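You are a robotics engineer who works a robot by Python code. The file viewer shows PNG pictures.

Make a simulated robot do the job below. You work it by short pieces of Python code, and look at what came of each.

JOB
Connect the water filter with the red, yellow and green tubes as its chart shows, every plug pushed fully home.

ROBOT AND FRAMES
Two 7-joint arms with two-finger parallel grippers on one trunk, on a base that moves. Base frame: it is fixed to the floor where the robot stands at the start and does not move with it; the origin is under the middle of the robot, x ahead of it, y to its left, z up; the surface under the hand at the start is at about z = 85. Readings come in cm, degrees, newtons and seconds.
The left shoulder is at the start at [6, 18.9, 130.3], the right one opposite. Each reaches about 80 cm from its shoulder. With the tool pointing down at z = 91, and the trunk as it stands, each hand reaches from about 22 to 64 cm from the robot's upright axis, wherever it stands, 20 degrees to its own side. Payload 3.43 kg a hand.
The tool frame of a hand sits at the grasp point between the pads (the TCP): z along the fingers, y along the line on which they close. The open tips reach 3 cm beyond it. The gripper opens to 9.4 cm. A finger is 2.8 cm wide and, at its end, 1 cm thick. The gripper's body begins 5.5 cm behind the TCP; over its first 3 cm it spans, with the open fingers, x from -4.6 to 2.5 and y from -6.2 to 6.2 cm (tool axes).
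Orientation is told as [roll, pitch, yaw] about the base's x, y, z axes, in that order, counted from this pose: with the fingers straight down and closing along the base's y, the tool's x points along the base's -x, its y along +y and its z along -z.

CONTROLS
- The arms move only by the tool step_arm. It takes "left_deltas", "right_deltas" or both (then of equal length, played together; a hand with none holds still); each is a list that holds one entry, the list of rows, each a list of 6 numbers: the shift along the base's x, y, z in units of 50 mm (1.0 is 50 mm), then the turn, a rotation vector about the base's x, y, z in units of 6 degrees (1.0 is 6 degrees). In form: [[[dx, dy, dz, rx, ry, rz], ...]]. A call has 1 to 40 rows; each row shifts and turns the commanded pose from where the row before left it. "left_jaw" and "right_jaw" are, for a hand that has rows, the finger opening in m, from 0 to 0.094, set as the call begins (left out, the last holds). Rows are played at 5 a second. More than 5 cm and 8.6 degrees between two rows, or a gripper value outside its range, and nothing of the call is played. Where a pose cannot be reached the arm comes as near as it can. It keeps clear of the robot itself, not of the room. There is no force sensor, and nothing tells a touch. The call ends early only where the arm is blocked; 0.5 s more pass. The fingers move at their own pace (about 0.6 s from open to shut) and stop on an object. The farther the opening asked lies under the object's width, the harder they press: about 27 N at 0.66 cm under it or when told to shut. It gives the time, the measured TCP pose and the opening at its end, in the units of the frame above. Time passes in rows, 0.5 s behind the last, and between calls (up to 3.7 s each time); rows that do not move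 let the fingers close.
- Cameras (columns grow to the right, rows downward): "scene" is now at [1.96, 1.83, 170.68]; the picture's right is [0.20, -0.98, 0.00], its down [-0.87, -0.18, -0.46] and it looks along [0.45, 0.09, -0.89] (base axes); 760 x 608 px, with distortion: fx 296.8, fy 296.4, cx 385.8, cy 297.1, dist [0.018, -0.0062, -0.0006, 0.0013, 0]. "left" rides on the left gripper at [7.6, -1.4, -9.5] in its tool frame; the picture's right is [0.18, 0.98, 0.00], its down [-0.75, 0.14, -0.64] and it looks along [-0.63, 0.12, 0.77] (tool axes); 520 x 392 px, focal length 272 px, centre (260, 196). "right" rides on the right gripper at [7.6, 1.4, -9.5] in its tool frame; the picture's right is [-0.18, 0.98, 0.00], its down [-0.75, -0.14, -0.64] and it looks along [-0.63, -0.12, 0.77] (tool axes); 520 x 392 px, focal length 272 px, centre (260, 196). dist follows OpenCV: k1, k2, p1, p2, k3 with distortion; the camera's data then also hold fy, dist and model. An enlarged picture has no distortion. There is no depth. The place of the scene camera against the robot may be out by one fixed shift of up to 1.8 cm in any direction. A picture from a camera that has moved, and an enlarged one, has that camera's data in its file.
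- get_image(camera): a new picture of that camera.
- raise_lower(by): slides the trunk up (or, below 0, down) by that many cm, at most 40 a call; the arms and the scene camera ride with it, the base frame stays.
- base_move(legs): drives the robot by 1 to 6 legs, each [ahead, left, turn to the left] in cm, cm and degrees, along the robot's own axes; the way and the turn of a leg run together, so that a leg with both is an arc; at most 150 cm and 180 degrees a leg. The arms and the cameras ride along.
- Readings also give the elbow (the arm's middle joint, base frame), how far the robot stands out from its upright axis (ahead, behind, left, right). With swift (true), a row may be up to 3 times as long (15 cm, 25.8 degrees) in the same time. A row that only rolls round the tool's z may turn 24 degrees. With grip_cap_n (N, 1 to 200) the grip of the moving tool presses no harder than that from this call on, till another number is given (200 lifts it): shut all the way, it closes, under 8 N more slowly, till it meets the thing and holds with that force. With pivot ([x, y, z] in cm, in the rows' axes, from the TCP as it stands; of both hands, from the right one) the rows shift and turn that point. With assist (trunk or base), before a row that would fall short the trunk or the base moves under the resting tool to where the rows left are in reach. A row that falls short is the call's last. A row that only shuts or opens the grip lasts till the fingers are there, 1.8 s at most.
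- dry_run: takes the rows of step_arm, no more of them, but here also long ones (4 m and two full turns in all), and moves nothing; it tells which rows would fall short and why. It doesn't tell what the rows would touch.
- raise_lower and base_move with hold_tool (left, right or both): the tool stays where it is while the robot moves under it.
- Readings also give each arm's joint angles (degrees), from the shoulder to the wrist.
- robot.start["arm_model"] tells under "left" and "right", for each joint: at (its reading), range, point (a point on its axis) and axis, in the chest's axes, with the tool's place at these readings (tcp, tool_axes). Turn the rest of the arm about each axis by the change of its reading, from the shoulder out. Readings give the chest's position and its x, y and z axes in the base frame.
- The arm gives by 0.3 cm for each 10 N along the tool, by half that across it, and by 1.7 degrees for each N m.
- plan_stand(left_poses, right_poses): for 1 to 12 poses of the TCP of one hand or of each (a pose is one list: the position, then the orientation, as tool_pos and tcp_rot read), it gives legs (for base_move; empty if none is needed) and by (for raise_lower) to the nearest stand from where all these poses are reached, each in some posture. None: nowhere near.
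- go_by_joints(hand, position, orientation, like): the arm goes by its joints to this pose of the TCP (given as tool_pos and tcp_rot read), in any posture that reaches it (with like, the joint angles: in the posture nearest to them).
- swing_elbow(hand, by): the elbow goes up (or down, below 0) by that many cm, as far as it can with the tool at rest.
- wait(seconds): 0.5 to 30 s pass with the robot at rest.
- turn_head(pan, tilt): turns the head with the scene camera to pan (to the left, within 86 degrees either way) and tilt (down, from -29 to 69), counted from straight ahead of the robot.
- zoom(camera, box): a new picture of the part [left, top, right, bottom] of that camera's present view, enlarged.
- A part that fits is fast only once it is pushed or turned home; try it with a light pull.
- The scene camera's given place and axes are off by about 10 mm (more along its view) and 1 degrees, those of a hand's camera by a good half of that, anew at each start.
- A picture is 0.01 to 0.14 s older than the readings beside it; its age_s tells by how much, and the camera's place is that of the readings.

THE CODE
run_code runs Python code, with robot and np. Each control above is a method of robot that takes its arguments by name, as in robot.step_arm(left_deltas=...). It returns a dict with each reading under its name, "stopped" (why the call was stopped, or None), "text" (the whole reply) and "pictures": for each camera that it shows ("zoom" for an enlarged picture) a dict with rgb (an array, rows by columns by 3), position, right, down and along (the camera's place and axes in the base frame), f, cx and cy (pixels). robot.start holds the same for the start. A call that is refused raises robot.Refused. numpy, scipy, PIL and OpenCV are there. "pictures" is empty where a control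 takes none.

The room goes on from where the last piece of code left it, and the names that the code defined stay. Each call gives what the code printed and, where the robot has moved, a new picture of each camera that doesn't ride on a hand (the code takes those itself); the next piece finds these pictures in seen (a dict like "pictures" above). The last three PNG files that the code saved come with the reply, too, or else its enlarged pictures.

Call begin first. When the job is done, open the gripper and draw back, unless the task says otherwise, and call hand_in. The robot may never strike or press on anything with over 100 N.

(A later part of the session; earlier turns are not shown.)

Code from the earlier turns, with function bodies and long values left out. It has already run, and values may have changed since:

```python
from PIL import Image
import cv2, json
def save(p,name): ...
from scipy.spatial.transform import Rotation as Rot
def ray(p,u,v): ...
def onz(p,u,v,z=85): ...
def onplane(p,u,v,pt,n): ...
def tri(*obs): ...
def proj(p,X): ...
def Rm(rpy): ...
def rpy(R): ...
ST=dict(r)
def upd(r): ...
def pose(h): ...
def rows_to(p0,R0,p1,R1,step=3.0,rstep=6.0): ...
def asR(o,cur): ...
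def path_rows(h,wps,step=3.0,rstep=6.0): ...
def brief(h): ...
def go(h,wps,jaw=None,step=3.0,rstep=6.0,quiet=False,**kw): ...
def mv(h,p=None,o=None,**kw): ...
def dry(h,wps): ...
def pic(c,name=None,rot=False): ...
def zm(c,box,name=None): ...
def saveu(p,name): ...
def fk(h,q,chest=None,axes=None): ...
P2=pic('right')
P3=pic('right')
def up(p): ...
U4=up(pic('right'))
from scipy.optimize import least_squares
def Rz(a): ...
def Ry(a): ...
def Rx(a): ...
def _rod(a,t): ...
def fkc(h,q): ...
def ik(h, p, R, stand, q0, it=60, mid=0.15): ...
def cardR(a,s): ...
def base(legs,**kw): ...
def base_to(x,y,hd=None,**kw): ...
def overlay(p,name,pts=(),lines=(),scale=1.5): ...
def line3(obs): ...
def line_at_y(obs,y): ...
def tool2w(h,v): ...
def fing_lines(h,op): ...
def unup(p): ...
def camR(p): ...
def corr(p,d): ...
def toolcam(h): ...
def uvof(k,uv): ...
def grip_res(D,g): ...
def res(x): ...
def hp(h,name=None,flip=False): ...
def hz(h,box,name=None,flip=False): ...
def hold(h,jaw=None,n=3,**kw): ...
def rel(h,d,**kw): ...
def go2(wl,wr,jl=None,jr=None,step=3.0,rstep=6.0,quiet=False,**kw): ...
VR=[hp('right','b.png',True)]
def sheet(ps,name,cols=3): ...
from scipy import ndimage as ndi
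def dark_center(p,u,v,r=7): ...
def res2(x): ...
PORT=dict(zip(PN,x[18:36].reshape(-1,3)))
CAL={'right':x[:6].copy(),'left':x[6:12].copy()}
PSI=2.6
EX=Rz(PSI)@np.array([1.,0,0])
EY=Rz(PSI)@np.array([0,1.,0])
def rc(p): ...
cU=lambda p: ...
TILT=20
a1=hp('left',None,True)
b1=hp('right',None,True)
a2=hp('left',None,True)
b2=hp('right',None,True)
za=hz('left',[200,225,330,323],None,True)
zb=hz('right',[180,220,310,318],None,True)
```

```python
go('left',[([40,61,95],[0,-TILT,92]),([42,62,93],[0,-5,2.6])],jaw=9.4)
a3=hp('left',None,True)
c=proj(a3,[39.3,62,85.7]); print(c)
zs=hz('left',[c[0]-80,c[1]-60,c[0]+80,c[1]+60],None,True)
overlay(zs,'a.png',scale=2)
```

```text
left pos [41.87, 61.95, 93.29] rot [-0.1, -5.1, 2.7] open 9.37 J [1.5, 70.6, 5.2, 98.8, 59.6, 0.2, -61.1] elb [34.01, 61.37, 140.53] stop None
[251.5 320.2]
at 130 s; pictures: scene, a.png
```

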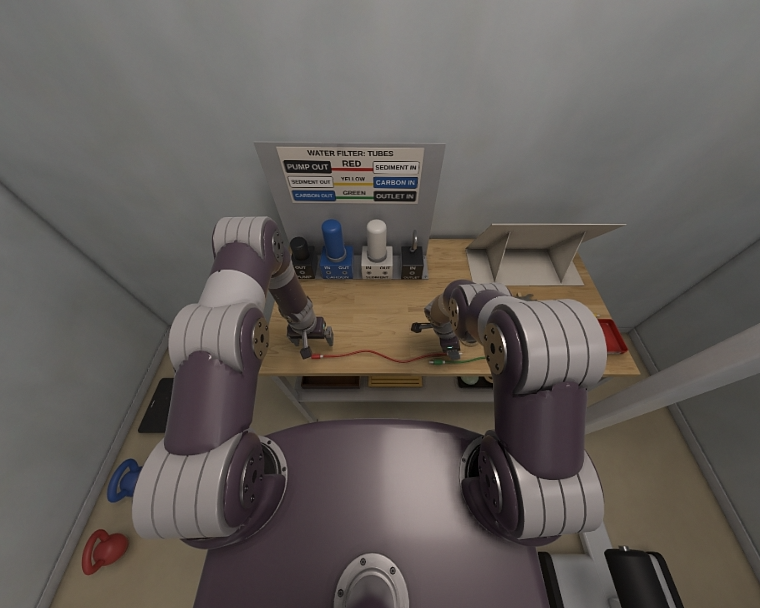

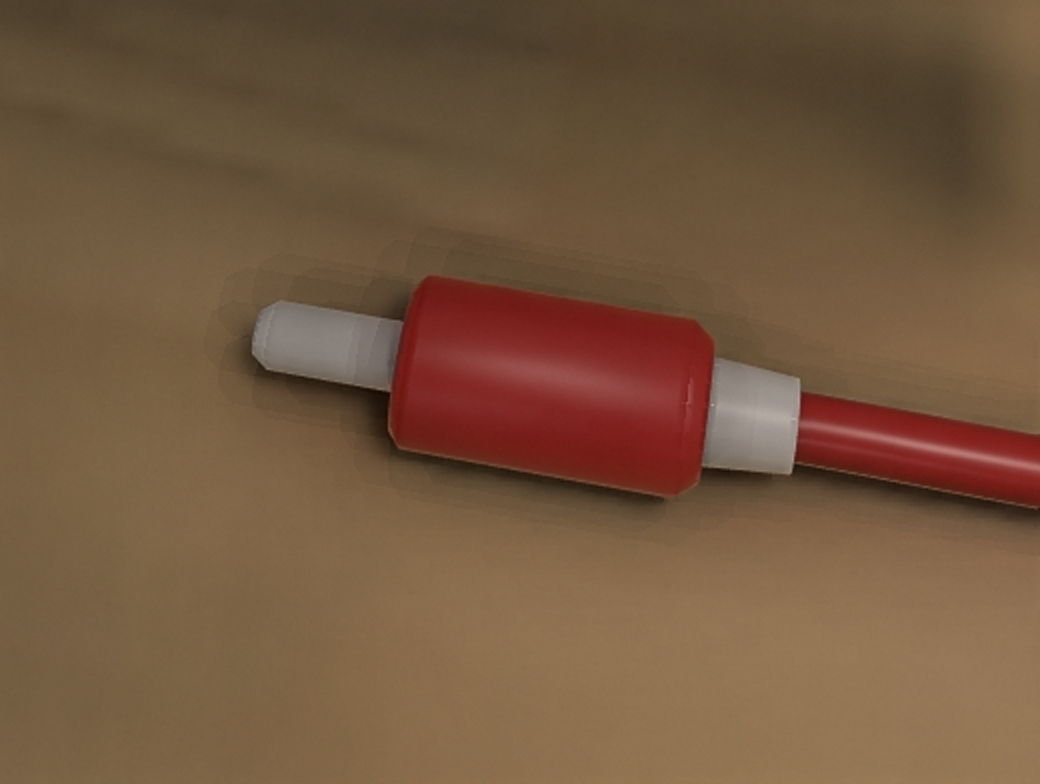

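```python
def masks(p,col):
    im=cv2.GaussianBlur(p['rgb'],(3,3),0.7); hsv=cv2.cvtColor(im,cv2.COLOR_RGB2HSV).astype(float); H,S,Vv=hsv[...,0],hsv[...,1],hsv[...,2]
    r,g,b=[im[...,i].astype(float)+1 for i in range(3)]
    if col=='red': M=(g/r<0.52)&(r>35)
    elif col=='green': M=(g/r>1.15)&(g/b>1.15)&(g>25)
    else: M=(b/r<0.36)&(g/r>0.66)&(r>60)
    W=(b/r>0.78)&(Vv>88)&~M
    return M,W
ANG=np.linspace(0,2*np.pi,48,endpoint=False)
def projN(p,X):
    d=X-np.array(p['position']); z=d@np.array(p['along']); return np.c_[p['cx']+p['f']*(d@np.array(p['right']))/z,p['cy']+p['f']*(d@np.array(p['down']))/z]
def hull(p,S,ax,prof):
    e1=np.cross(ax,[0.01,0.02,1]); e1/=np.linalg.norm(e1); e2=np.cross(ax,e1)
    X=np.vstack([S+ax*s+r*(np.outer(np.cos(ANG),e1)+np.outer(np.sin(ANG),e2)) for s,r in prof]); U=projN(p,X)
    from scipy.spatial import ConvexHull
    return U,ConvexHull(U)
def profs(D):
    Lb,Rb,Ls,Rs,Lc=D
    return dict(body=[(0,Rb-.12),(-.12,Rb),(-Lb+.12,Rb),(-Lb,Rb-.12)],stem=[(0,Rs),(Ls-.15,Rs),(Ls,Rs-.15)],collar=[(-Lb,.55),(-Lb-Lc,.47)])
def contour(M):
    cs,_=cv2.findContours(M.astype(np.uint8),cv2.RETR_EXTERNAL,cv2.CHAIN_APPROX_NONE)
    return max(cs,key=len)[:,0,:] if cs else np.zeros((0,2),int)
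def plug_pts(p,col,S,ax,D):
    M,W=masks(p,col); out={}; g=cv2.GaussianBlur(p['rgb'],(3,3),0.7).astype(float)
    dark=(g.max(2)<88)&(g[...,2]>0.75*g[...,0])&~M; dark=ndi.binary_opening(dark,iterations=2)
    for k,pr in profs(D).items():
        U,Hh=hull(p,S,ax,pr); reg=np.zeros(M.shape,np.uint8); cv2.fillConvexPoly(reg,U[Hh.vertices].astype(np.int32),1)
        lab,n=ndi.label(ndi.binary_opening(M if k=='body' else W,iterations=2))
        if n==0: continue
        cnt=np.bincount(lab[reg>0],minlength=n+1); cnt[0]=0
        if cnt.max()<10: continue
        m=ndi.binary_fill_holes(lab==cnt.argmax()); c=contour(m)
        if k=='body': ex=ndi.binary_dilation(ndi.binary_opening(W,iterations=2),iterations=4)
        else: ex=ndi.binary_dilation(M,iterations=4)
        if k=='collar' and OPT.get('collar_all',True): ex=np.zeros_like(ex)
        if OPT.get('exdark',False): ex|=ndi.binary_dilation(dark,iterations=3)
        c=c[~ex[c[:,1],c[:,0]]]; out[k]=c[::2]+0.5
    return out
OPT={}
def sil_res(p,pts,S,ax,D):
    r=[]
    for k,pr in profs(D).items():
        if k not in pts or len(pts[k])==0: continue
        U,Hh=hull(p,S,ax,pr); r.append((pts[k]@Hh.equations[:,:2].T+Hh.equations[:,2]).max(1)+0.5)
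    return np.concatenate(r) if r else np.zeros(0)
def draw_plug(p,pts,S,ax,D,scale=2):
    im=cv2.resize(p['rgb'],None,fx=scale,fy=scale,interpolation=cv2.INTER_CUBIC).copy()
    for k,pr in profs(D).items():
        U,Hh=hull(p,S,ax,pr); cv2.polylines(im,[(U[Hh.vertices]*scale).astype(np.int32)],True,(0,255,255),1)
        for q in (pts or {}).get(k,[]): cv2.circle(im,(int(q[0]*scale),int(q[1]*scale)),1,(255,0,255),-1)
    return im
def axv(yaw,pit): return np.array([np.cos(np.radians(yaw))*np.cos(np.radians(pit)),np.sin(np.radians(yaw))*np.cos(np.radians(pit)),np.sin(np.radians(pit))])
D0=[3.1,.86,1.48,.35,.9]; S_=np.array([39.3,63.2,85.8]); vs=[zs,za]
pts=[plug_pts(p,'red',S_,axv(93,0),D0) for p in vs]
f=lambda x: np.concatenate([sil_res(p,q,x[:3],axv(x[3],x[4]),x[5:]) for p,q in zip(vs,pts)])
sol=least_squares(f,np.r_[S_,93,0,D0],loss='cauchy',diff_step=1e-5); x=sol.x; print(x,np.median(np.abs(sol.fun)))
Image.fromarray(np.hstack([draw_plug(p,q,x[:3],axv(x[3],x[4]),x[5:],1.5) for p,q in zip(vs,pts)])).save('a.png')
```

```text
[39.31 63.32 85.67 94.23  1.55  3.13  0.73  1.38  0.28  0.71] 0.9063652458012257
at 130 s; pictures: a.png
```

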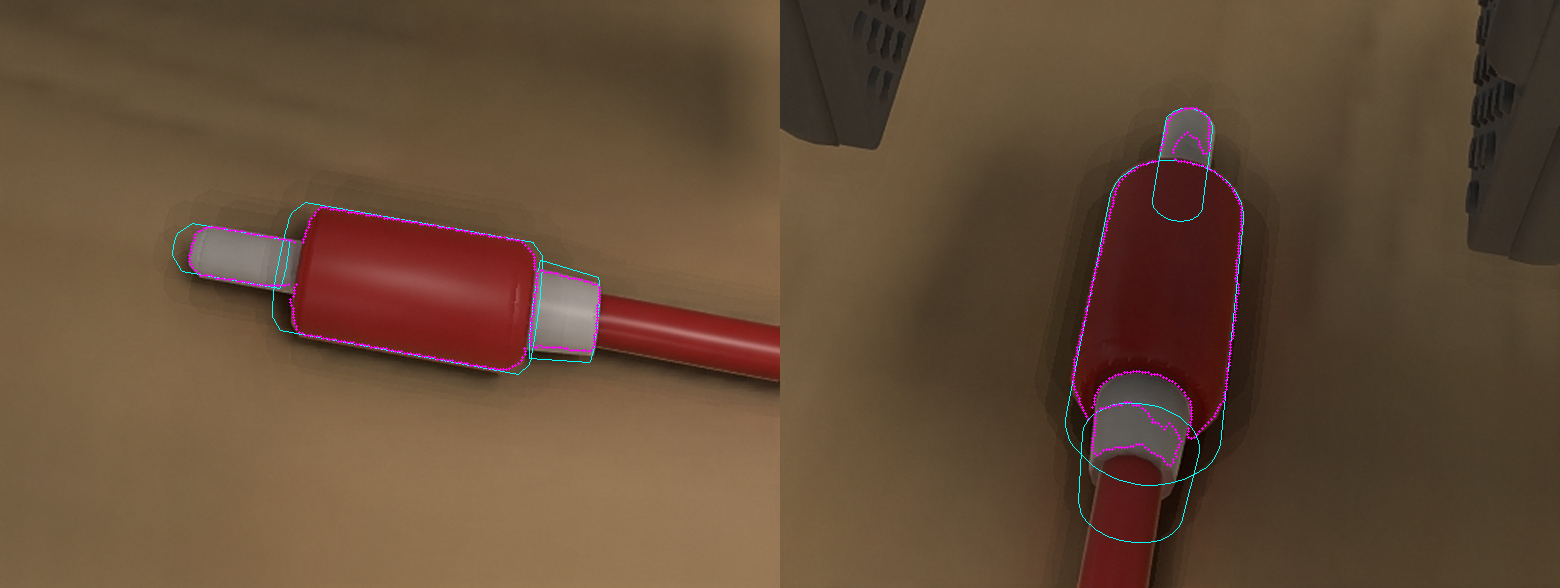

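```python
def masks(p,col):
    im=cv2.GaussianBlur(p['rgb'],(3,3),0.7); r,g,b=[im[...,i].astype(float)+1 for i in range(3)]
    if col=='red': M=(g/r<0.56)&(r>30)
    elif col=='green': M=(g/r>1.15)&(g/b>1.15)&(g>22)
    else: M=(b/r<0.33)&(g/r>0.66)&(r>50)
    W=(b/r>0.72)&(r>OPT.get('wv',55))&~M
    return M,W
def profs(D):
    Lb,Rb,Ls,Rs,Lc,c1,c2,ch=D
    return dict(body=[(0,Rb-ch),(-ch,Rb),(-Lb+ch,Rb),(-Lb,Rb-ch)],stem=[(0,Rs),(Ls-.13,Rs),(Ls,Rs-.13)],collar=[(-Lb,c1),(-Lb-Lc,c2)])
OPT['collar_all']=False
D0=[2.8,.75,1.4,.3,.8,.48,.42,.12]; S_=np.array([39.3,63.1,85.7])
pts=[plug_pts(p,'red',S_,axv(93,0),D0) for p in vs]
f=lambda x: np.concatenate([sil_res(p,q,x[:3],axv(x[3],x[4]),x[5:]) for p,q in zip(vs,pts)]+[[x[4]*3]])
sol=least_squares(f,np.r_[S_,93,0,D0],loss='soft_l1',x_scale=np.r_[1,1,1,10,10,np.ones(8)]); 
sol=least_squares(f,sol.x,loss='cauchy',x_scale=np.r_[1,1,1,10,10,np.ones(8)]); x=sol.x; print(x,np.median(np.abs(sol.fun)))
Image.fromarray(np.hstack([draw_plug(p,q,x[:3],axv(x[3],x[4]),x[5:],1.5) for p,q in zip(vs,pts)])).save('a.png')
```

```text
[39.33 63.1  85.67 94.06  0.87  2.81  0.74  1.4   0.3   0.84  0.45  0.4  -0.  ] 0.5734217360401246
at 130 s; pictures: a.png
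```

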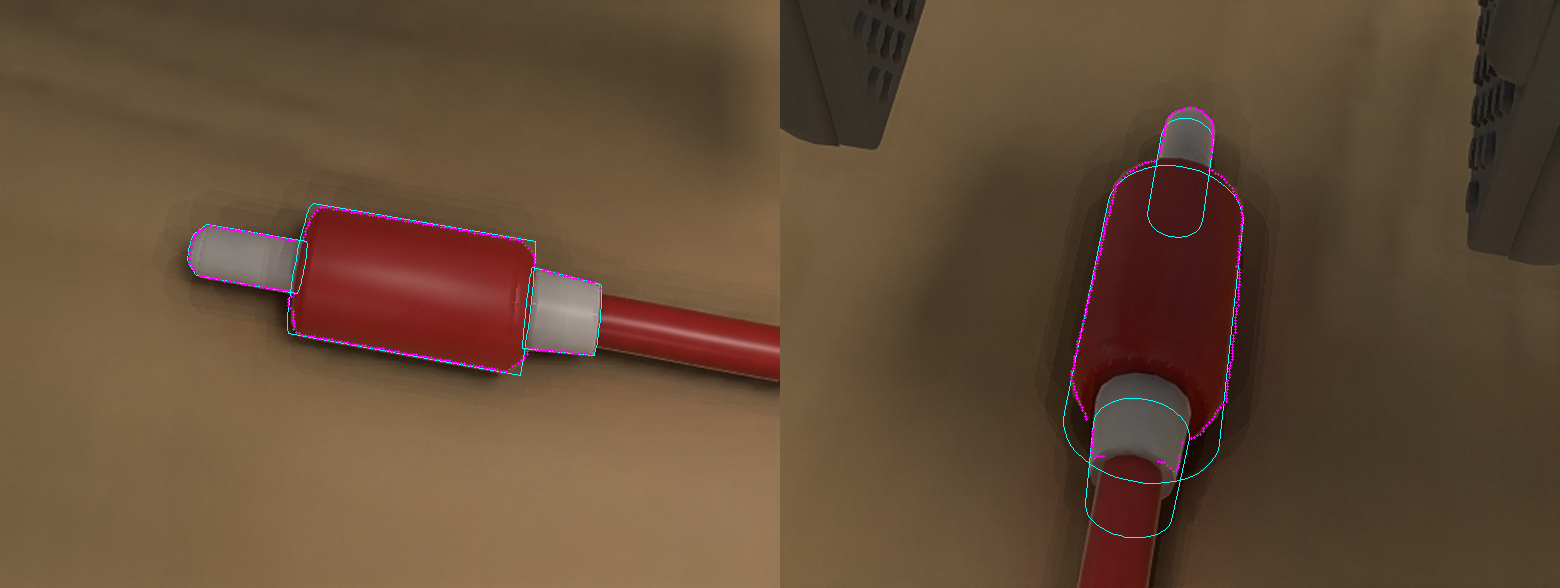

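```python
DP=[2.8,.75,1.4,.3,.8,.46,.40,.13]
def fit1(p,col,S0,yaw0,pit0=0,wp=0,show=None,wz=0):
    x=np.r_[S0,yaw0,pit0]
    for it in range(2):
        q=plug_pts(p,col,x[:3],axv(x[3],x[4]),DP)
        f=lambda x: np.r_[sil_res(p,q,x[:3],axv(x[3],x[4]),DP),wp*(x[4]-pit0),wz*(x[2]-S0[2])]
        x=least_squares(f,x,loss='soft_l1',x_scale=[1,1,1,10,10],f_scale=2).x
        s=least_squares(f,x,loss='cauchy',x_scale=[1,1,1,10,10]); x=s.x
    print('fit',x,'med',round(np.median(np.abs(s.fun)),2),{k:len(v) for k,v in q.items()})
    return x,draw_plug(p,q,x[:3],axv(x[3],x[4]),DP,1)
o=[fit1(zs,'red',[39.3,63.1,85.7],94),fit1(za,'red',[39.3,63.3,85.7],94),fit1(zb,'red',[42.4,15.7,85.7],-86)]
Image.fromarray(np.hstack([a[1] for a in o])).save('a.png')
```

```text
fit [39.36 63.11 85.56 94.55  1.93] med 0.32 {'body': 181, 'stem': 77, 'collar': 41}
fit [39.29 63.58 85.43 93.8  -0.43] med 0.74 {'body': 187, 'stem': 40, 'collar': 27}
fit [ 42.48  15.82  85.61 -86.15  -0.37] med 0.46 {'body': 189, 'stem': 38, 'collar': 31}
at 130 s; pictures: a.png
```

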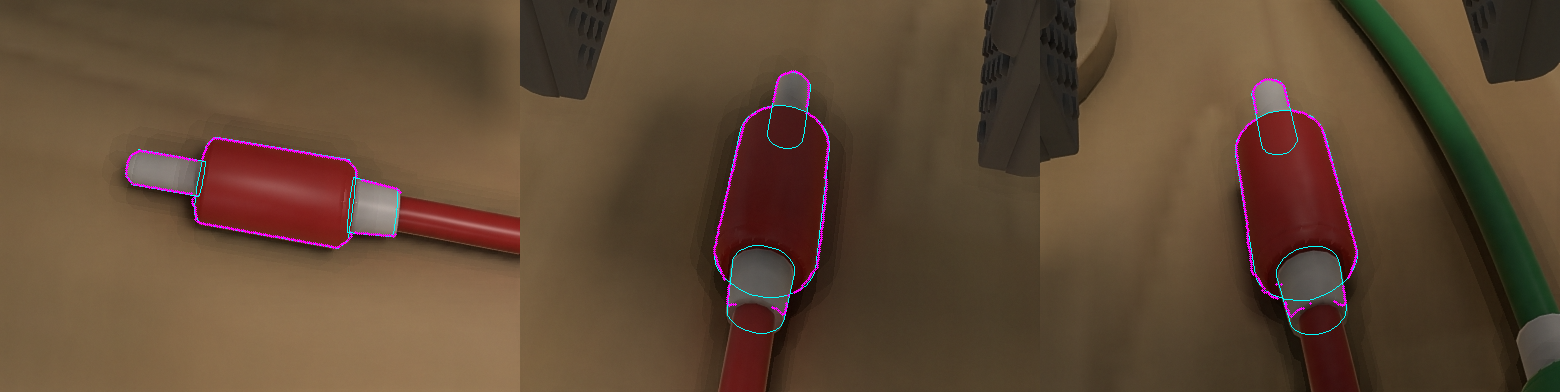

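```python
def grasp_pose(S,yaw,back=2.65,z=88.35,tilt=TILT):
    a=axv(yaw,0); P=np.array(S,float)-back*a; P[2]=z; return P,Rm([0,-tilt,yaw])
GLp,GLr=grasp_pose([39.32,63.15,85.7],94); GRp,GRr=grasp_pose([42.47,15.95,85.7],-86)
mv('left',[40,61,95],[0,-TILT,45],quiet=True)
go2([(GLp+[0,0,2.2],GLr)],[(GRp+[0,0,2.2],GRr)],jl=2.6,jr=2.4,step=1.5)
def plugzoom(h,S,ax,w=65):
    p=hp(h,None,True); c=proj(p,np.array(S)-1.0*np.array(ax)); c=np.clip(c,[w,w*.754],[520-w,392-w*.754])
    return hz(h,[c[0]-w,c[1]-w*.754,c[0]+w,c[1]+w*.754],None,True)
za=plugzoom('left',[39.32,63.15,85.7],axv(94,0)); zb=plugzoom('right',[42.47,15.95,85.7],axv(-86,0))
o=[fit1(za,'red',[39.32,63.15,85.72],94,wz=100),fit1(zb,'red',[42.47,15.95,85.72],-86,wz=100)]
Image.fromarray(np.hstack([a[1] for a in o])).save('a.png')
```

```text
left pos [39.49, 60.5, 90.7] rot [0.0, -20.0, 94.0] open 2.58 J [-11.1, 63.0, 33.6, 73.8, 124.2, -23.8, -23.6] elb [32.06, 54.58, 136.02] stop None
right pos [42.11, 18.69, 90.53] rot [-0.3, -20.0, -85.9] open 2.39 J [-4.1, 47.7, 76.8, 30.5, -39.5, 32.4, 127.8] elb [27.27, 24.07, 132.82] stop None
fit [39.24 63.4  85.54 93.84 -0.13] med 0.94 {'body': 196, 'stem': 37, 'collar': 30}
fit [ 42.49  15.9   85.65 -86.18  -0.4 ] med 0.62 {'body': 213, 'stem': 35, 'collar': 43}
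at 135 s; pictures: scene, a.png
```

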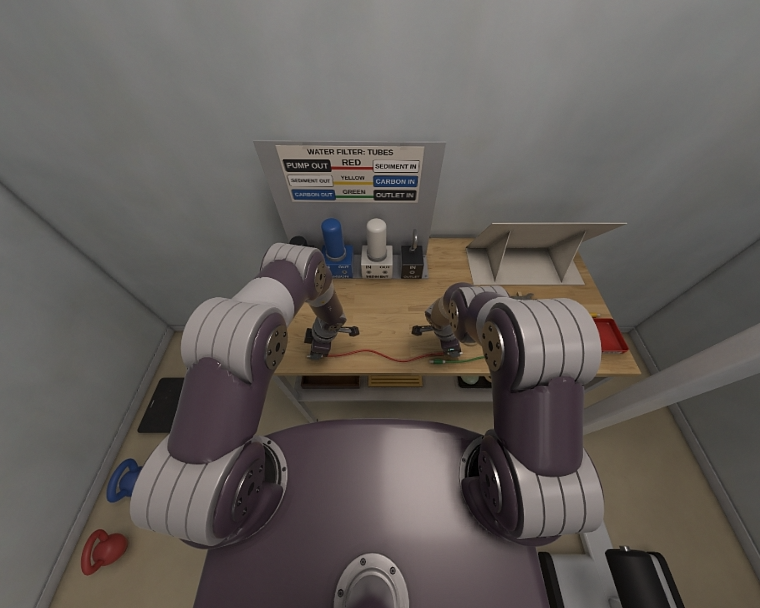

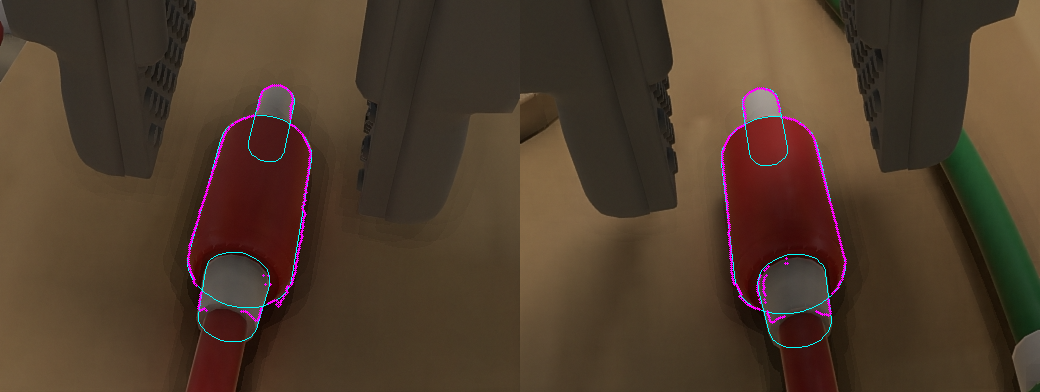

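```python
GLp,GLr=grasp_pose([39.27,63.2,85.7],94); GRp,GRr=grasp_pose([42.49,15.95,85.7],-86)
go2([(GLp,GLr)],[(GRp,GRr)],step=0.6)
ZB={'left':[200,175,330,273],'right':[175,175,305,273]}
za=hz('left',ZB['left'],None,True); zb=hz('right',ZB['right'],None,True)
sheet([za,zb],'a.png',2)
```

```text
left pos [39.63, 60.57, 88.31] rot [0.0, -20.0, 94.0] open 2.58 J [-11.0, 67.8, 32.8, 70.0, 123.8, -23.7, -23.1] elb [32.18, 55.1, 133.92] stop None
right pos [42.43, 18.79, 88.39] rot [0.1, -19.9, -86.1] open 2.39 J [-4.1, 53.8, 74.5, 27.2, -40.4, 31.8, 128.9] elb [27.06, 24.56, 131.14] stop None
at 136 s; pictures: scene, a.png
```

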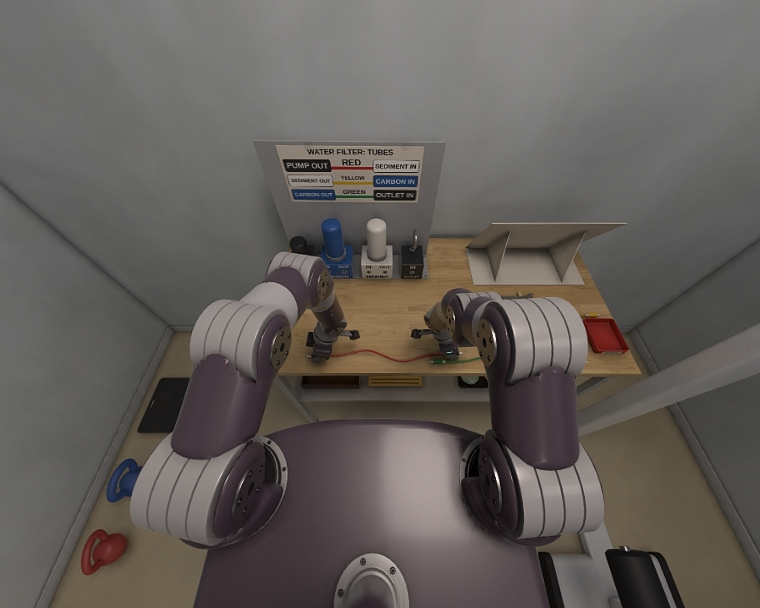

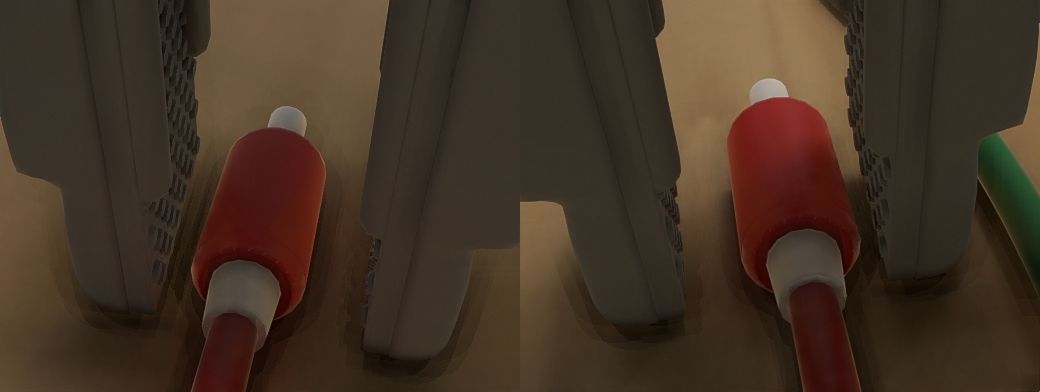

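```python
def hold2(jl=None,jr=None,n=4,**kw):
    a=dict(left_deltas=[[[0.]*6]*n],right_deltas=[[[0.]*6]*n])
    if jl is not None: a['left_jaw']=jl/100
    if jr is not None: a['right_jaw']=jr/100
    r=upd(robot.step_arm(**a,**kw)); brief('left'); brief('right'); return r
hold2(1.7,1.7,n=2)
hold2(0,0,n=5)
za=hz('left',ZB['left'],None,True); zb=hz('right',ZB['right'],None,True)
go2([(GLp+[0,-1,5],GLr)],[(GRp+[0,1,5],GRr)],step=1)
za2=hz('left',ZB['left'],None,True); zb2=hz('right',ZB['right'],None,True)
sheet([za,zb,za2,zb2],'a.png',2)
Z=zm('scene',[290,280,490,400],'b.png')
```

```text
left pos [39.62, 60.54, 88.33] rot [0.0, -20.0, 94.0] open 1.64 J [-11.0, 67.8, 32.7, 70.0, 124.0, -23.8, -23.3] elb [32.18, 55.1, 133.92] stop None
right pos [42.41, 18.77, 88.41] rot [0.2, -19.9, -85.9] open 1.72 J [-4.1, 53.8, 74.5, 27.2, -40.3, 31.8, 128.8] elb [27.53, 24.04, 130.9] stop None
left pos [39.48, 60.56, 88.39] rot [0.1, -20.0, 94.0] open 1.35 J [-11.0, 67.9, 32.7, 70.0, 124.0, -23.8, -23.3] elb [32.18, 55.1, 133.92] stop None
right pos [42.42, 18.76, 88.41] rot [0.1, -19.9, -85.9] open 1.36 J [-4.1, 53.9, 74.4, 27.3, -40.3, 31.8, 128.7] elb [27.53, 24.04, 130.9] stop None
left pos [39.42, 59.58, 93.5] rot [0.1, -20.0, 94.0] open 1.35 J [-12.6, 58.7, 32.2, 78.7, 127.0, -24.6, -24.9] elb [31.64, 54.01, 138.88] stop None
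right pos [42.16, 19.58, 93.45] rot [0.1, -20.0, -86.0] open 1.35 J [-5.4, 40.2, 79.2, 34.4, -38.1, 33.5, 127.5] elb [26.49, 24.61, 135.36] stop None
at 140 s; pictures: scene, a.png, b.png
```

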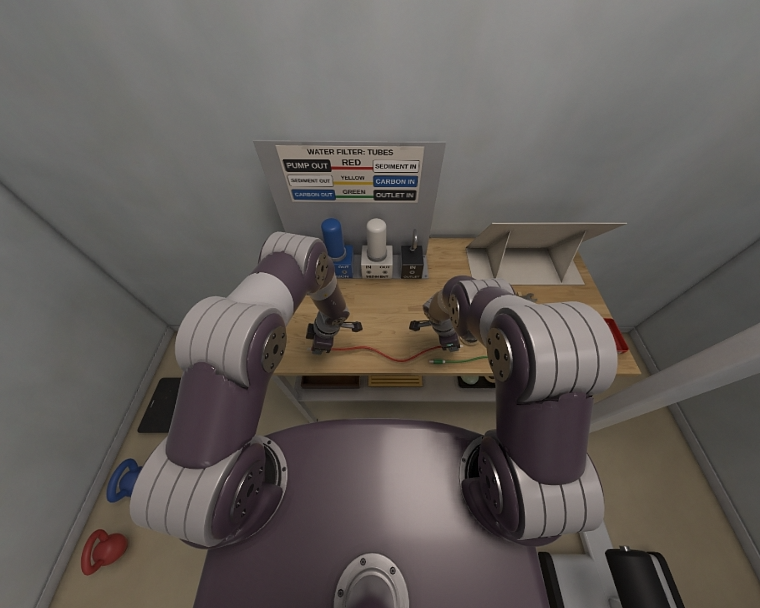

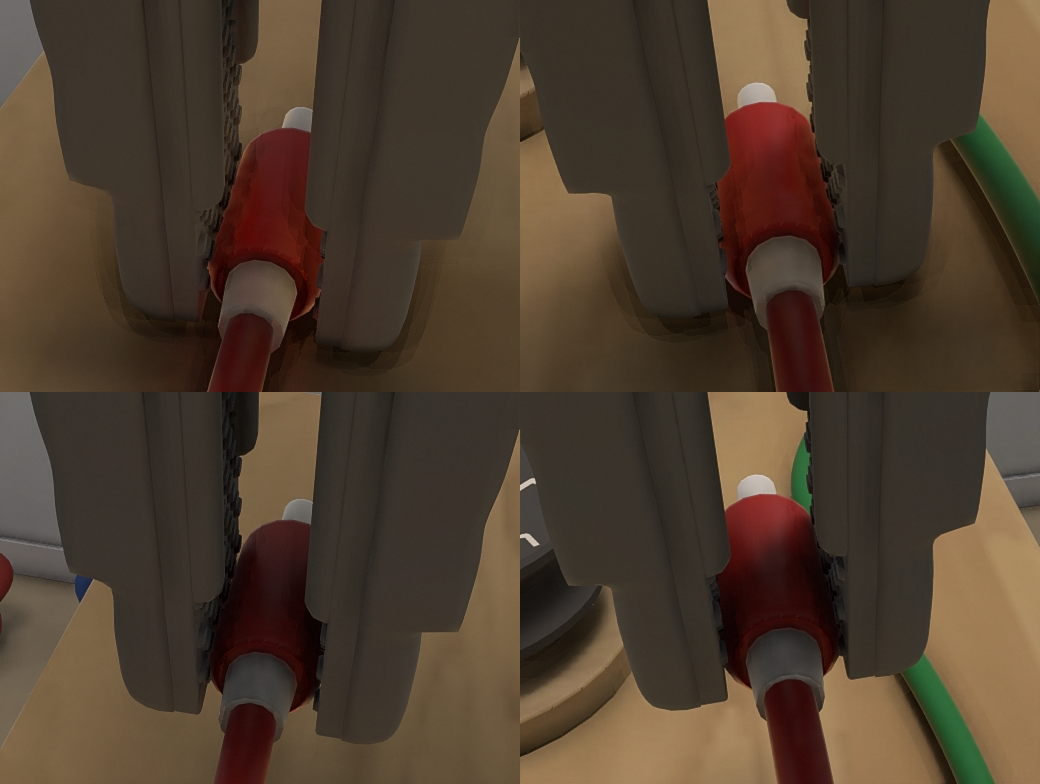

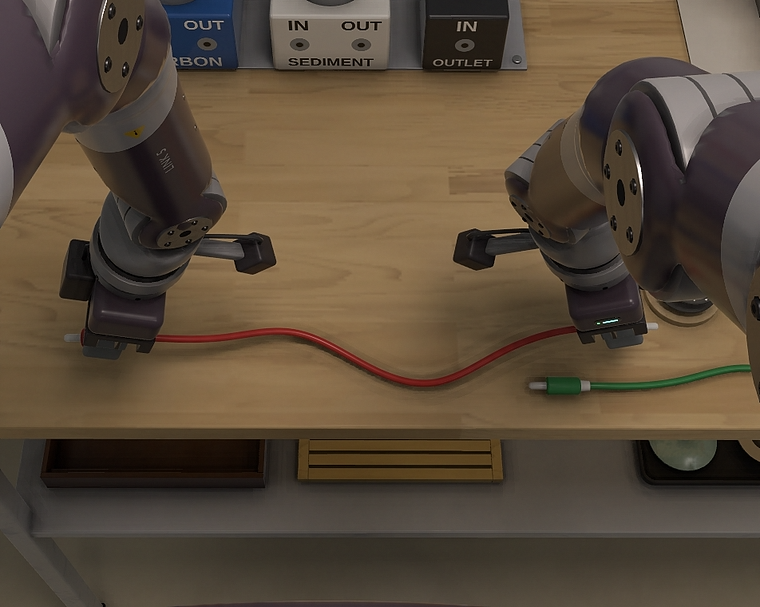

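```python
wl=[([44,60,97],[0,-TILT,70]),([51,60.5,98],[0,-TILT,35]),([55,60,98],[0,-TILT,PSI])]
wr=[([46,24,97],[0,-TILT,-62]),([52.3,31,98],[0,-TILT,-28]),([56,35.5,98],[0,-TILT,PSI])]
go2(wl,wr,dry=True)
go2(wl,wr,step=2,rstep=5)
za3=hz('left',ZB['left'],None,True); zb3=hz('right',ZB['right'],None,True)
sheet([za3,zb3],'a.png',2)
Z=zm('scene',[270,260,470,400],'b.png')
```

```text
17 every row is in reach
left pos [55.05, 59.91, 97.89] rot [0.0, -20.5, 3.3] open 1.35 J [-2.1, 82.4, -11.6, 88.1, 116.2, -1.1, -113.6] elb [34.62, 59.41, 141.54] stop None
right pos [56.23, 35.47, 97.83] rot [0.1, -20.1, 2.3] open 1.36 J [-14.7, 61.1, 42.4, 42.8, -19.9, 15.0, 33.4] elb [31.58, 29.89, 137.63] stop None
at 145 s; pictures: scene, a.png, b.png
```

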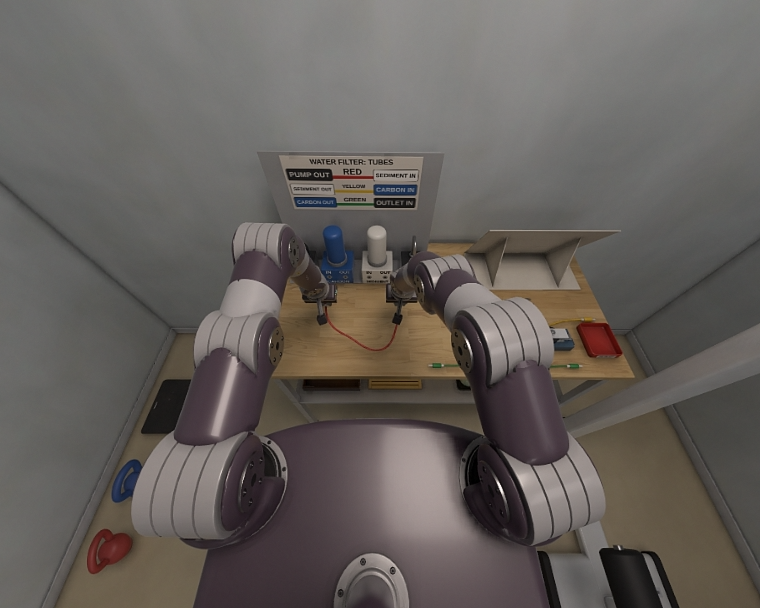

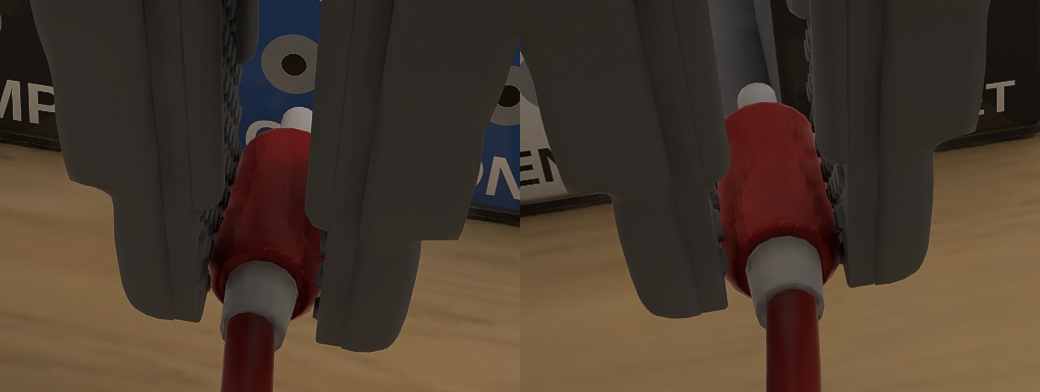

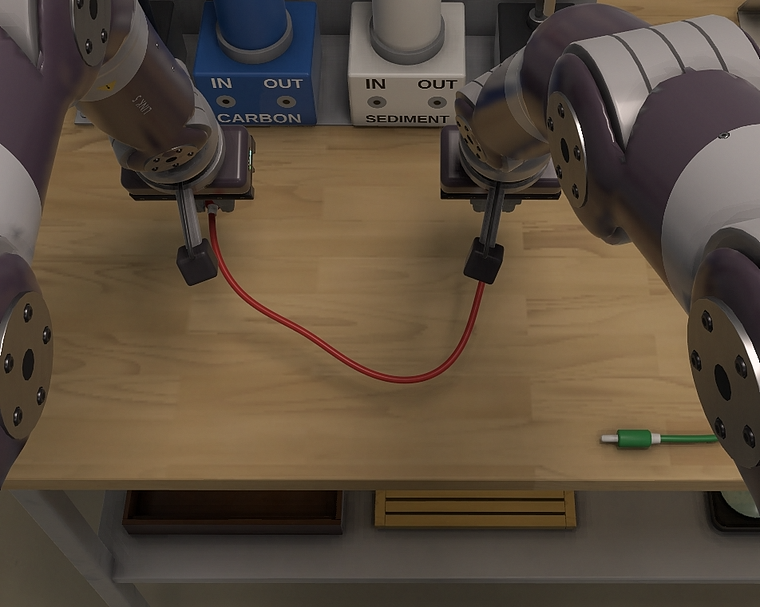

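```python
base_to(3,51.5,2.6)
brief('left');brief('right'); print(ST['chest position'])
def stand(): 
    c=ST['chest position']; return (c[0],c[1],ST['robot x, y, heading'][2],c[2])
Rin=Rm([0,-TILT,PSI])
for cz in(128,122,118):
    st=stand()[:3]+(cz,)
    for h,n in(('left','pump'),('right','sin')):
        for back in(8,2.65):
            q,e,m=ik(h,PORT[n]-back*EX+[0,0,2.65],Rin,st,[0,60,30,50,0,15,0]); print(cz,h,back,q.round(),round(e,2))
```

```text
base [2.97, 51.37, 2.5] stop None
left pos [60.17, 71.64, 97.76] rot [-0.2, -20.4, 3.1] open 1.35 J [-2.0, 82.5, -11.8, 88.3, 116.8, -0.9, -114.7] elb [39.71, 71.24, 141.34] stop None
right pos [61.43, 47.22, 97.78] rot [0.1, -20.1, 2.4] open 1.35 J [-14.7, 61.0, 42.5, 42.8, -20.0, 15.0, 33.5] elb [37.03, 41.48, 138.16] stop None
[3.14, 51.65, 137.18]
128 left 8 [-2. 61. 30. 56. -3. 13.  5.] 0.0
128 left 2.65 [-2. 78. 10. 48. -2. 24.  3.] 0.0
128 right 8 [-14.  65.  26.  53. -16.  17.  28.] 0.0
128 right 2.65 [-12.  83.   4.  45.  -9.  28.  19.] 0.0
122 left 8 [-2. 51. 30. 63. -2. 16.  4.] 0.0
122 left 2.65 [-2. 67. 13. 54. -1. 26.  3.] 0.0
122 right 8 [-14.  55.  26.  60. -14.  20.  26.] 0.0
122 right 2.65 [-12.  72.   7.  51.  -8.  30.  19.] 0.0
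118 left 8 [-2. 46. 28. 67. -2. 19.  4.] 0.0
118 left 2.65 [-2. 62. 12. 58. -1. 29.  3.] 0.0
118 right 8 [-14.  50.  24.  64. -12.  23.  24.] 0.0
118 right 2.65 [-12.  67.   7.  55.  -8.  32.  18.] 0.0
at 147 s; pictures: scene
```

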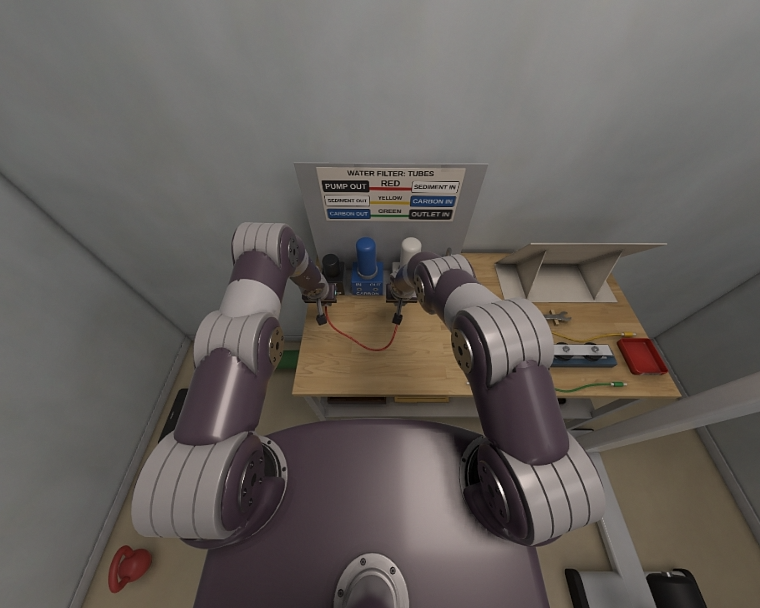

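```python
def jline(h,q1):
    q0=np.array(ST[h+'_joint angles']); P=[fk(h,q0+(q1-q0)*t) for t in np.linspace(0,1,21)]
    p0,R0=P[0][:2]; print('max shift',max(np.linalg.norm(p[0]-p0) for p in P).round(1),'min z',min(p[0][2] for p in P).round(1),'max turn',max(np.degrees(Rot.from_matrix(p[1]@R0.T).magnitude()) for p in P).round(1))
def untwist(h,p=None,R=None,do=True):
    p0,R0=pose(h); p=p0 if p is None else np.array(p,float); R=R0 if R is None else R
    q0=np.array(ST[h+'_joint angles']); q,e,m=ik(h,p,R,stand(),[q0[0],60,30,55,0,12,0]); print(q.round(),e); jline(h,q)
    if do:
        r=upd(robot.go_by_joints(hand=h,position=list(map(float,p)),orientation=list(map(float,rpy(R))),like=list(map(float,q)))); brief(h)
untwist('left',None,Rin,do=False)
```

```text
[-2. 63. 32. 58. -4.  7.  6.] 2.2917039995568647e-13
max shift 1.6 min z 97.6 max turn 3.7
at 147 s; pictures: none, as the robot has not moved
```

```python
untwist('left',None,Rin)
upd(robot.raise_lower(by=-13,hold_tool='both')); brief('left'); brief('right'); print(ST['chest position'])
def tcp_for(n,gap,off=np.zeros(3)):   # gap = shoulder to face
    return PORT[n]-(gap+2.65)*EX+[0,0,2.65]+off
go2([(tcp_for('pump',4.4),Rin)],[(tcp_for('sin',4.4),Rin)],step=1.5)
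za=hz('left',ZB['left'],None,True); zb=hz('right',ZB['right'],None,True)
sheet([za,zb],'a.png',2)
```

```text
[-2. 63. 32. 58. -4.  7.  6.] 2.2917039995568647e-13
max shift 1.6 min z 97.6 max turn 3.7
Traceback (most recent call last):
  File "code50", line 1, in <module>
    untwist('left',None,Rin)
    ~~~~~~~^^^^^^^^^^^^^^^^^
  File "code49", line 8, in untwist
    r=upd(robot.go_by_joints(hand=h,position=list(map(float,p)),orientation=list(map(float,rpy(R))),like=list(map(float,q)))); brief(h)
          ~~~~~~~~~~~~~~~~~~^^^^^^^^^^^^^^^^^^^^^^^^^^^^^^^^^^^^^^^^^^^^^^^^^^^^^^^^^^^^^^^^^^^^^^^^^^^^^^^^^^^^^^^^^^^^^^^^
Refused: it found no way there; nothing moved
at 147 s; pictures: scene
```

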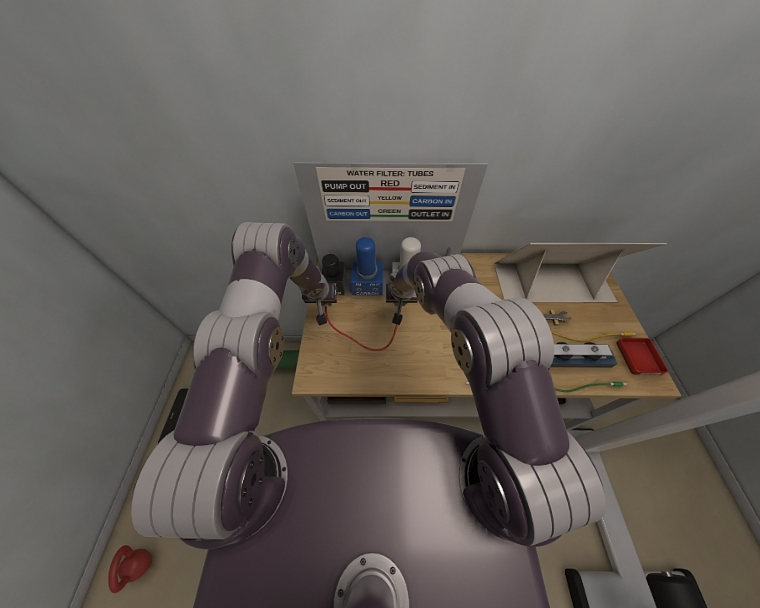

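```python
pl=pose('left')[0]
go('left',[(pl,[-10,-21,PSI]),(pl,[-10,-14,PSI]),(pl,[-5,-8,PSI]),(pl,[0,-8,PSI])],rstep=2.5)
upd(robot.raise_lower(by=-13,hold_tool='both')); brief('left'); brief('right'); print(ST['chest position'])
```

```text
left pos [59.89, 71.46, 97.7] rot [0.3, -7.9, 2.4] open 1.35 J [-2.0, 86.4, -13.9, 76.4, -1.4, 23.0, 3.0] elb [39.77, 70.95, 139.81] stop None
left pos [59.87, 71.58, 97.93] rot [0.2, -8.0, 2.7] open 1.35 J [-1.9, 70.6, -20.7, 91.4, -1.0, 30.6, 2.6] elb [37.09, 71.12, 137.34] stop None
right pos [61.34, 47.2, 97.88] rot [0.2, -20.1, 2.4] open 1.35 J [-14.6, 38.8, 43.6, 56.7, -13.7, 21.8, 26.9] elb [34.71, 40.77, 135.74] stop None
[3.02, 51.5, 124.45]
at 153 s; pictures: scene
```

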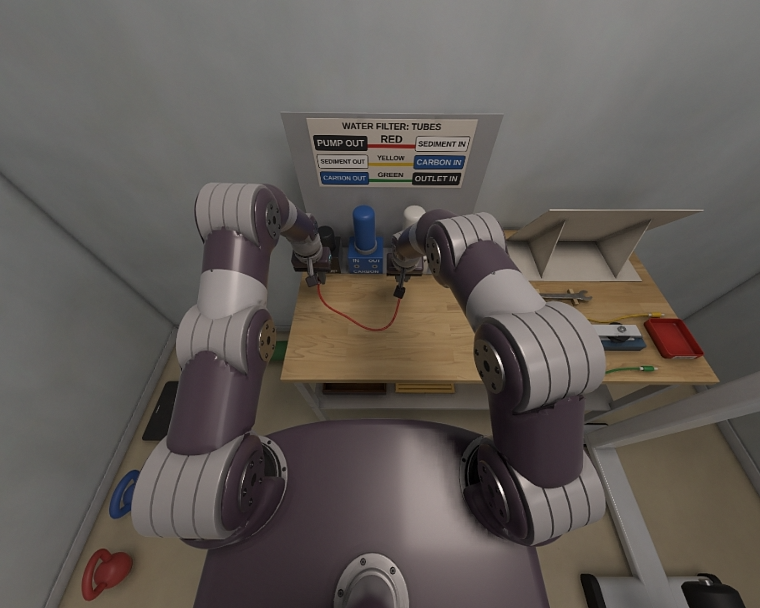

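```python
mv('left',None,Rin,rstep=3)
upd(robot.swing_elbow(hand='left',by=-3)); brief('left')
def tcp_for(n,gap,off=np.zeros(3)):   # gap = shoulder to face
    return PORT[n]-(gap+2.65)*EX+[0,0,2.65]+off
go2([(tcp_for('pump',4.4),Rin)],[(tcp_for('sin',4.4),Rin)],step=1.5)
za=hz('left',ZB['left'],None,True); zb=hz('right',ZB['right'],None,True)
sheet([za,zb],'a.png',2)
```

```text
left pos [59.82, 71.71, 97.81] rot [0.0, -19.9, 2.6] open 1.35 J [-1.9, 65.6, -18.1, 103.3, -3.6, 9.1, 5.2] elb [36.42, 70.98, 139.25] stop None
left pos [59.87, 71.72, 97.8] rot [0.0, -19.8, 2.6] open 1.35 J [-1.9, 67.3, -27.5, 108.0, -2.9, 12.2, 4.5] elb [35.56, 70.85, 138.22] stop None
left pos [63.55, 71.14, 92.09] rot [-0.2, -20.2, 2.6] open 1.35 J [-2.6, 79.3, -24.1, 91.6, -3.7, 12.9, 5.9] elb [38.31, 70.62, 132.43] stop None
right pos [64.85, 46.82, 91.99] rot [0.2, -20.1, 2.4] open 1.35 J [-13.0, 53.9, 36.3, 47.1, -11.4, 23.3, 23.0] elb [37.22, 40.66, 129.07] stop None
at 157 s; pictures: scene, a.png
```

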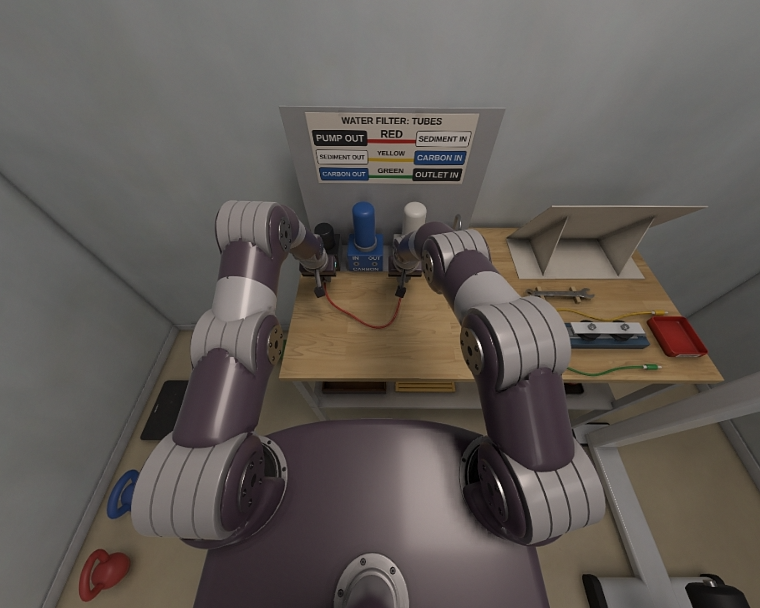

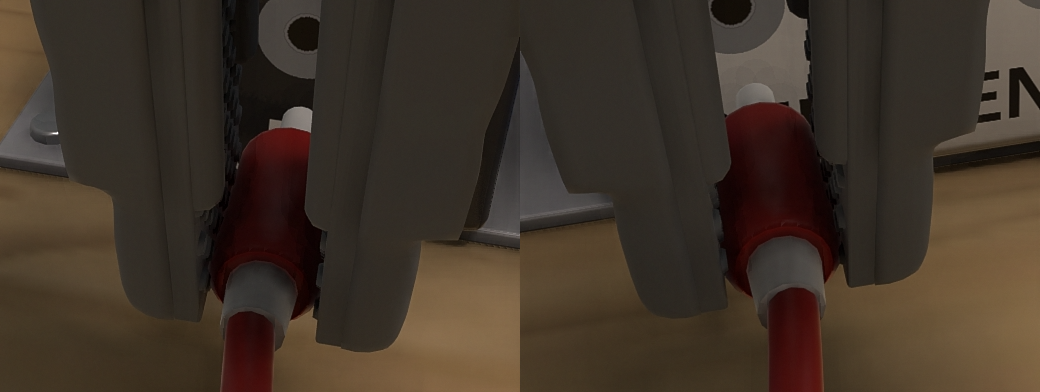

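```python
upd(robot.swing_elbow(hand='left',by=3)); brief('left')
RT=Rm([0,-TILT,0])
def local(z):
    # the same picture with its camera in the levelled hand frame (TCP at origin, x along the plug)
    h=z['h']; raw=z['raw']; c=corr(toolcam(h),CAL[h]); q=dict(raw)
    for k in('position','right','down','along'): q[k]=RT@c[k]
    q=up(q); q['h']=h; return q
def fit_inhand(z,col,S0=(2.65,0,-2.65),wz=150,wy=100):
    p=local(z); x=np.r_[S0,0,0]; OPT['exdark']=True; OPT['wv']=85
    for it in range(2):
        q=plug_pts(p,col,x[:3],axv(x[3],x[4]),DP); q.pop('collar',None)
        M,W=masks(p,col)
        f=lambda x: np.r_[sil_res(p,q,x[:3],axv(x[3],x[4]),DP),col_res(p,cp,x),wz*(x[2]-S0[2]),wy*x[1],2*x[3],1*x[4]]
        cp=collar_pts(p,M,x)
        x=least_squares(f,x,loss='soft_l1',x_scale=[1,1,1,10,10],f_scale=2).x
        s=least_squares(f,x,loss='cauchy',x_scale=[1,1,1,10,10],f_scale=2); x=s.x
    OPT['exdark']=False; OPT['wv']=55; q['collar']=cp
    print('inhand',z['h'],x,'med',round(np.median(np.abs(s.fun)),2),{k:len(v) for k,v in q.items()})
    return x,draw_plug(p,q,x[:3],axv(x[3],x[4]),DP,1)
def collar_pts(p,M,x):
    # edge between the body and the collar (upper arc of the collar)
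    U,Hh=hull(p,x[:3],axv(x[3],x[4]),profs(DP)['collar']); c=U[:48].mean(0); r=np.ptp(U[:48,0])/2; out=[]
    c2=U[48:].mean(0); d0=np.arctan2(*(c-c2)[::-1])
    Ms=ndi.gaussian_filter(M.astype(float),0.8)
    for a in d0+np.radians(np.linspace(-75,75,30)):
        t=np.arange(0.2*r,1.6*r,0.25); P=c+np.outer(t,[np.cos(a),np.sin(a)]); v=ndi.map_coordinates(Ms,[P[:,1]-.5,P[:,0]-.5],order=1); i=np.where(v>0.5)[0]
        if len(i) and i[0]>0: out.append(P[i[0]])
    return np.array(out).reshape(-1,2)
def col_res(p,cp,x):
    U,Hh=hull(p,x[:3],axv(x[3],x[4]),profs(DP)['collar']); return (cp@Hh.equations[:,:2].T+Hh.equations[:,2]).max(1)
oL=fit_inhand(za2,'red'); oR=fit_inhand(zb2,'red'); oL2=fit_inhand(za,'red'); oR2=fit_inhand(zb,'red')
Image.fromarray(np.vstack([np.hstack([oL[1],oR[1]]),np.hstack([oL2[1],oR2[1]])])).save('a.png')
```

```text
left pos [63.55, 71.15, 92.11] rot [-0.2, -20.2, 2.6] open 1.35 J [-2.6, 79.4, -24.1, 91.5, -3.6, 13.0, 5.8] elb [38.31, 70.62, 132.43] stop None
inhand left [ 6.43  0.27 -5.11 -0.75 11.54] med 5.58 {'body': 210, 'stem': 19, 'collar': 30}
inhand right [ 6.3  -0.2  -5.07 -0.8  11.23] med 5.66 {'body': 230, 'stem': 29, 'collar': 30}
inhand left [11.13  0.96 -7.92  3.17 47.85] med 6.49 {'body': 179, 'stem': 23, 'collar': 8}
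inhand right [ 8.54 -0.31 -6.78 -2.82 12.39] med 5.7 {'body': 196, 'stem': 26, 'collar': 30}
at 157 s; pictures: scene, a.png
```

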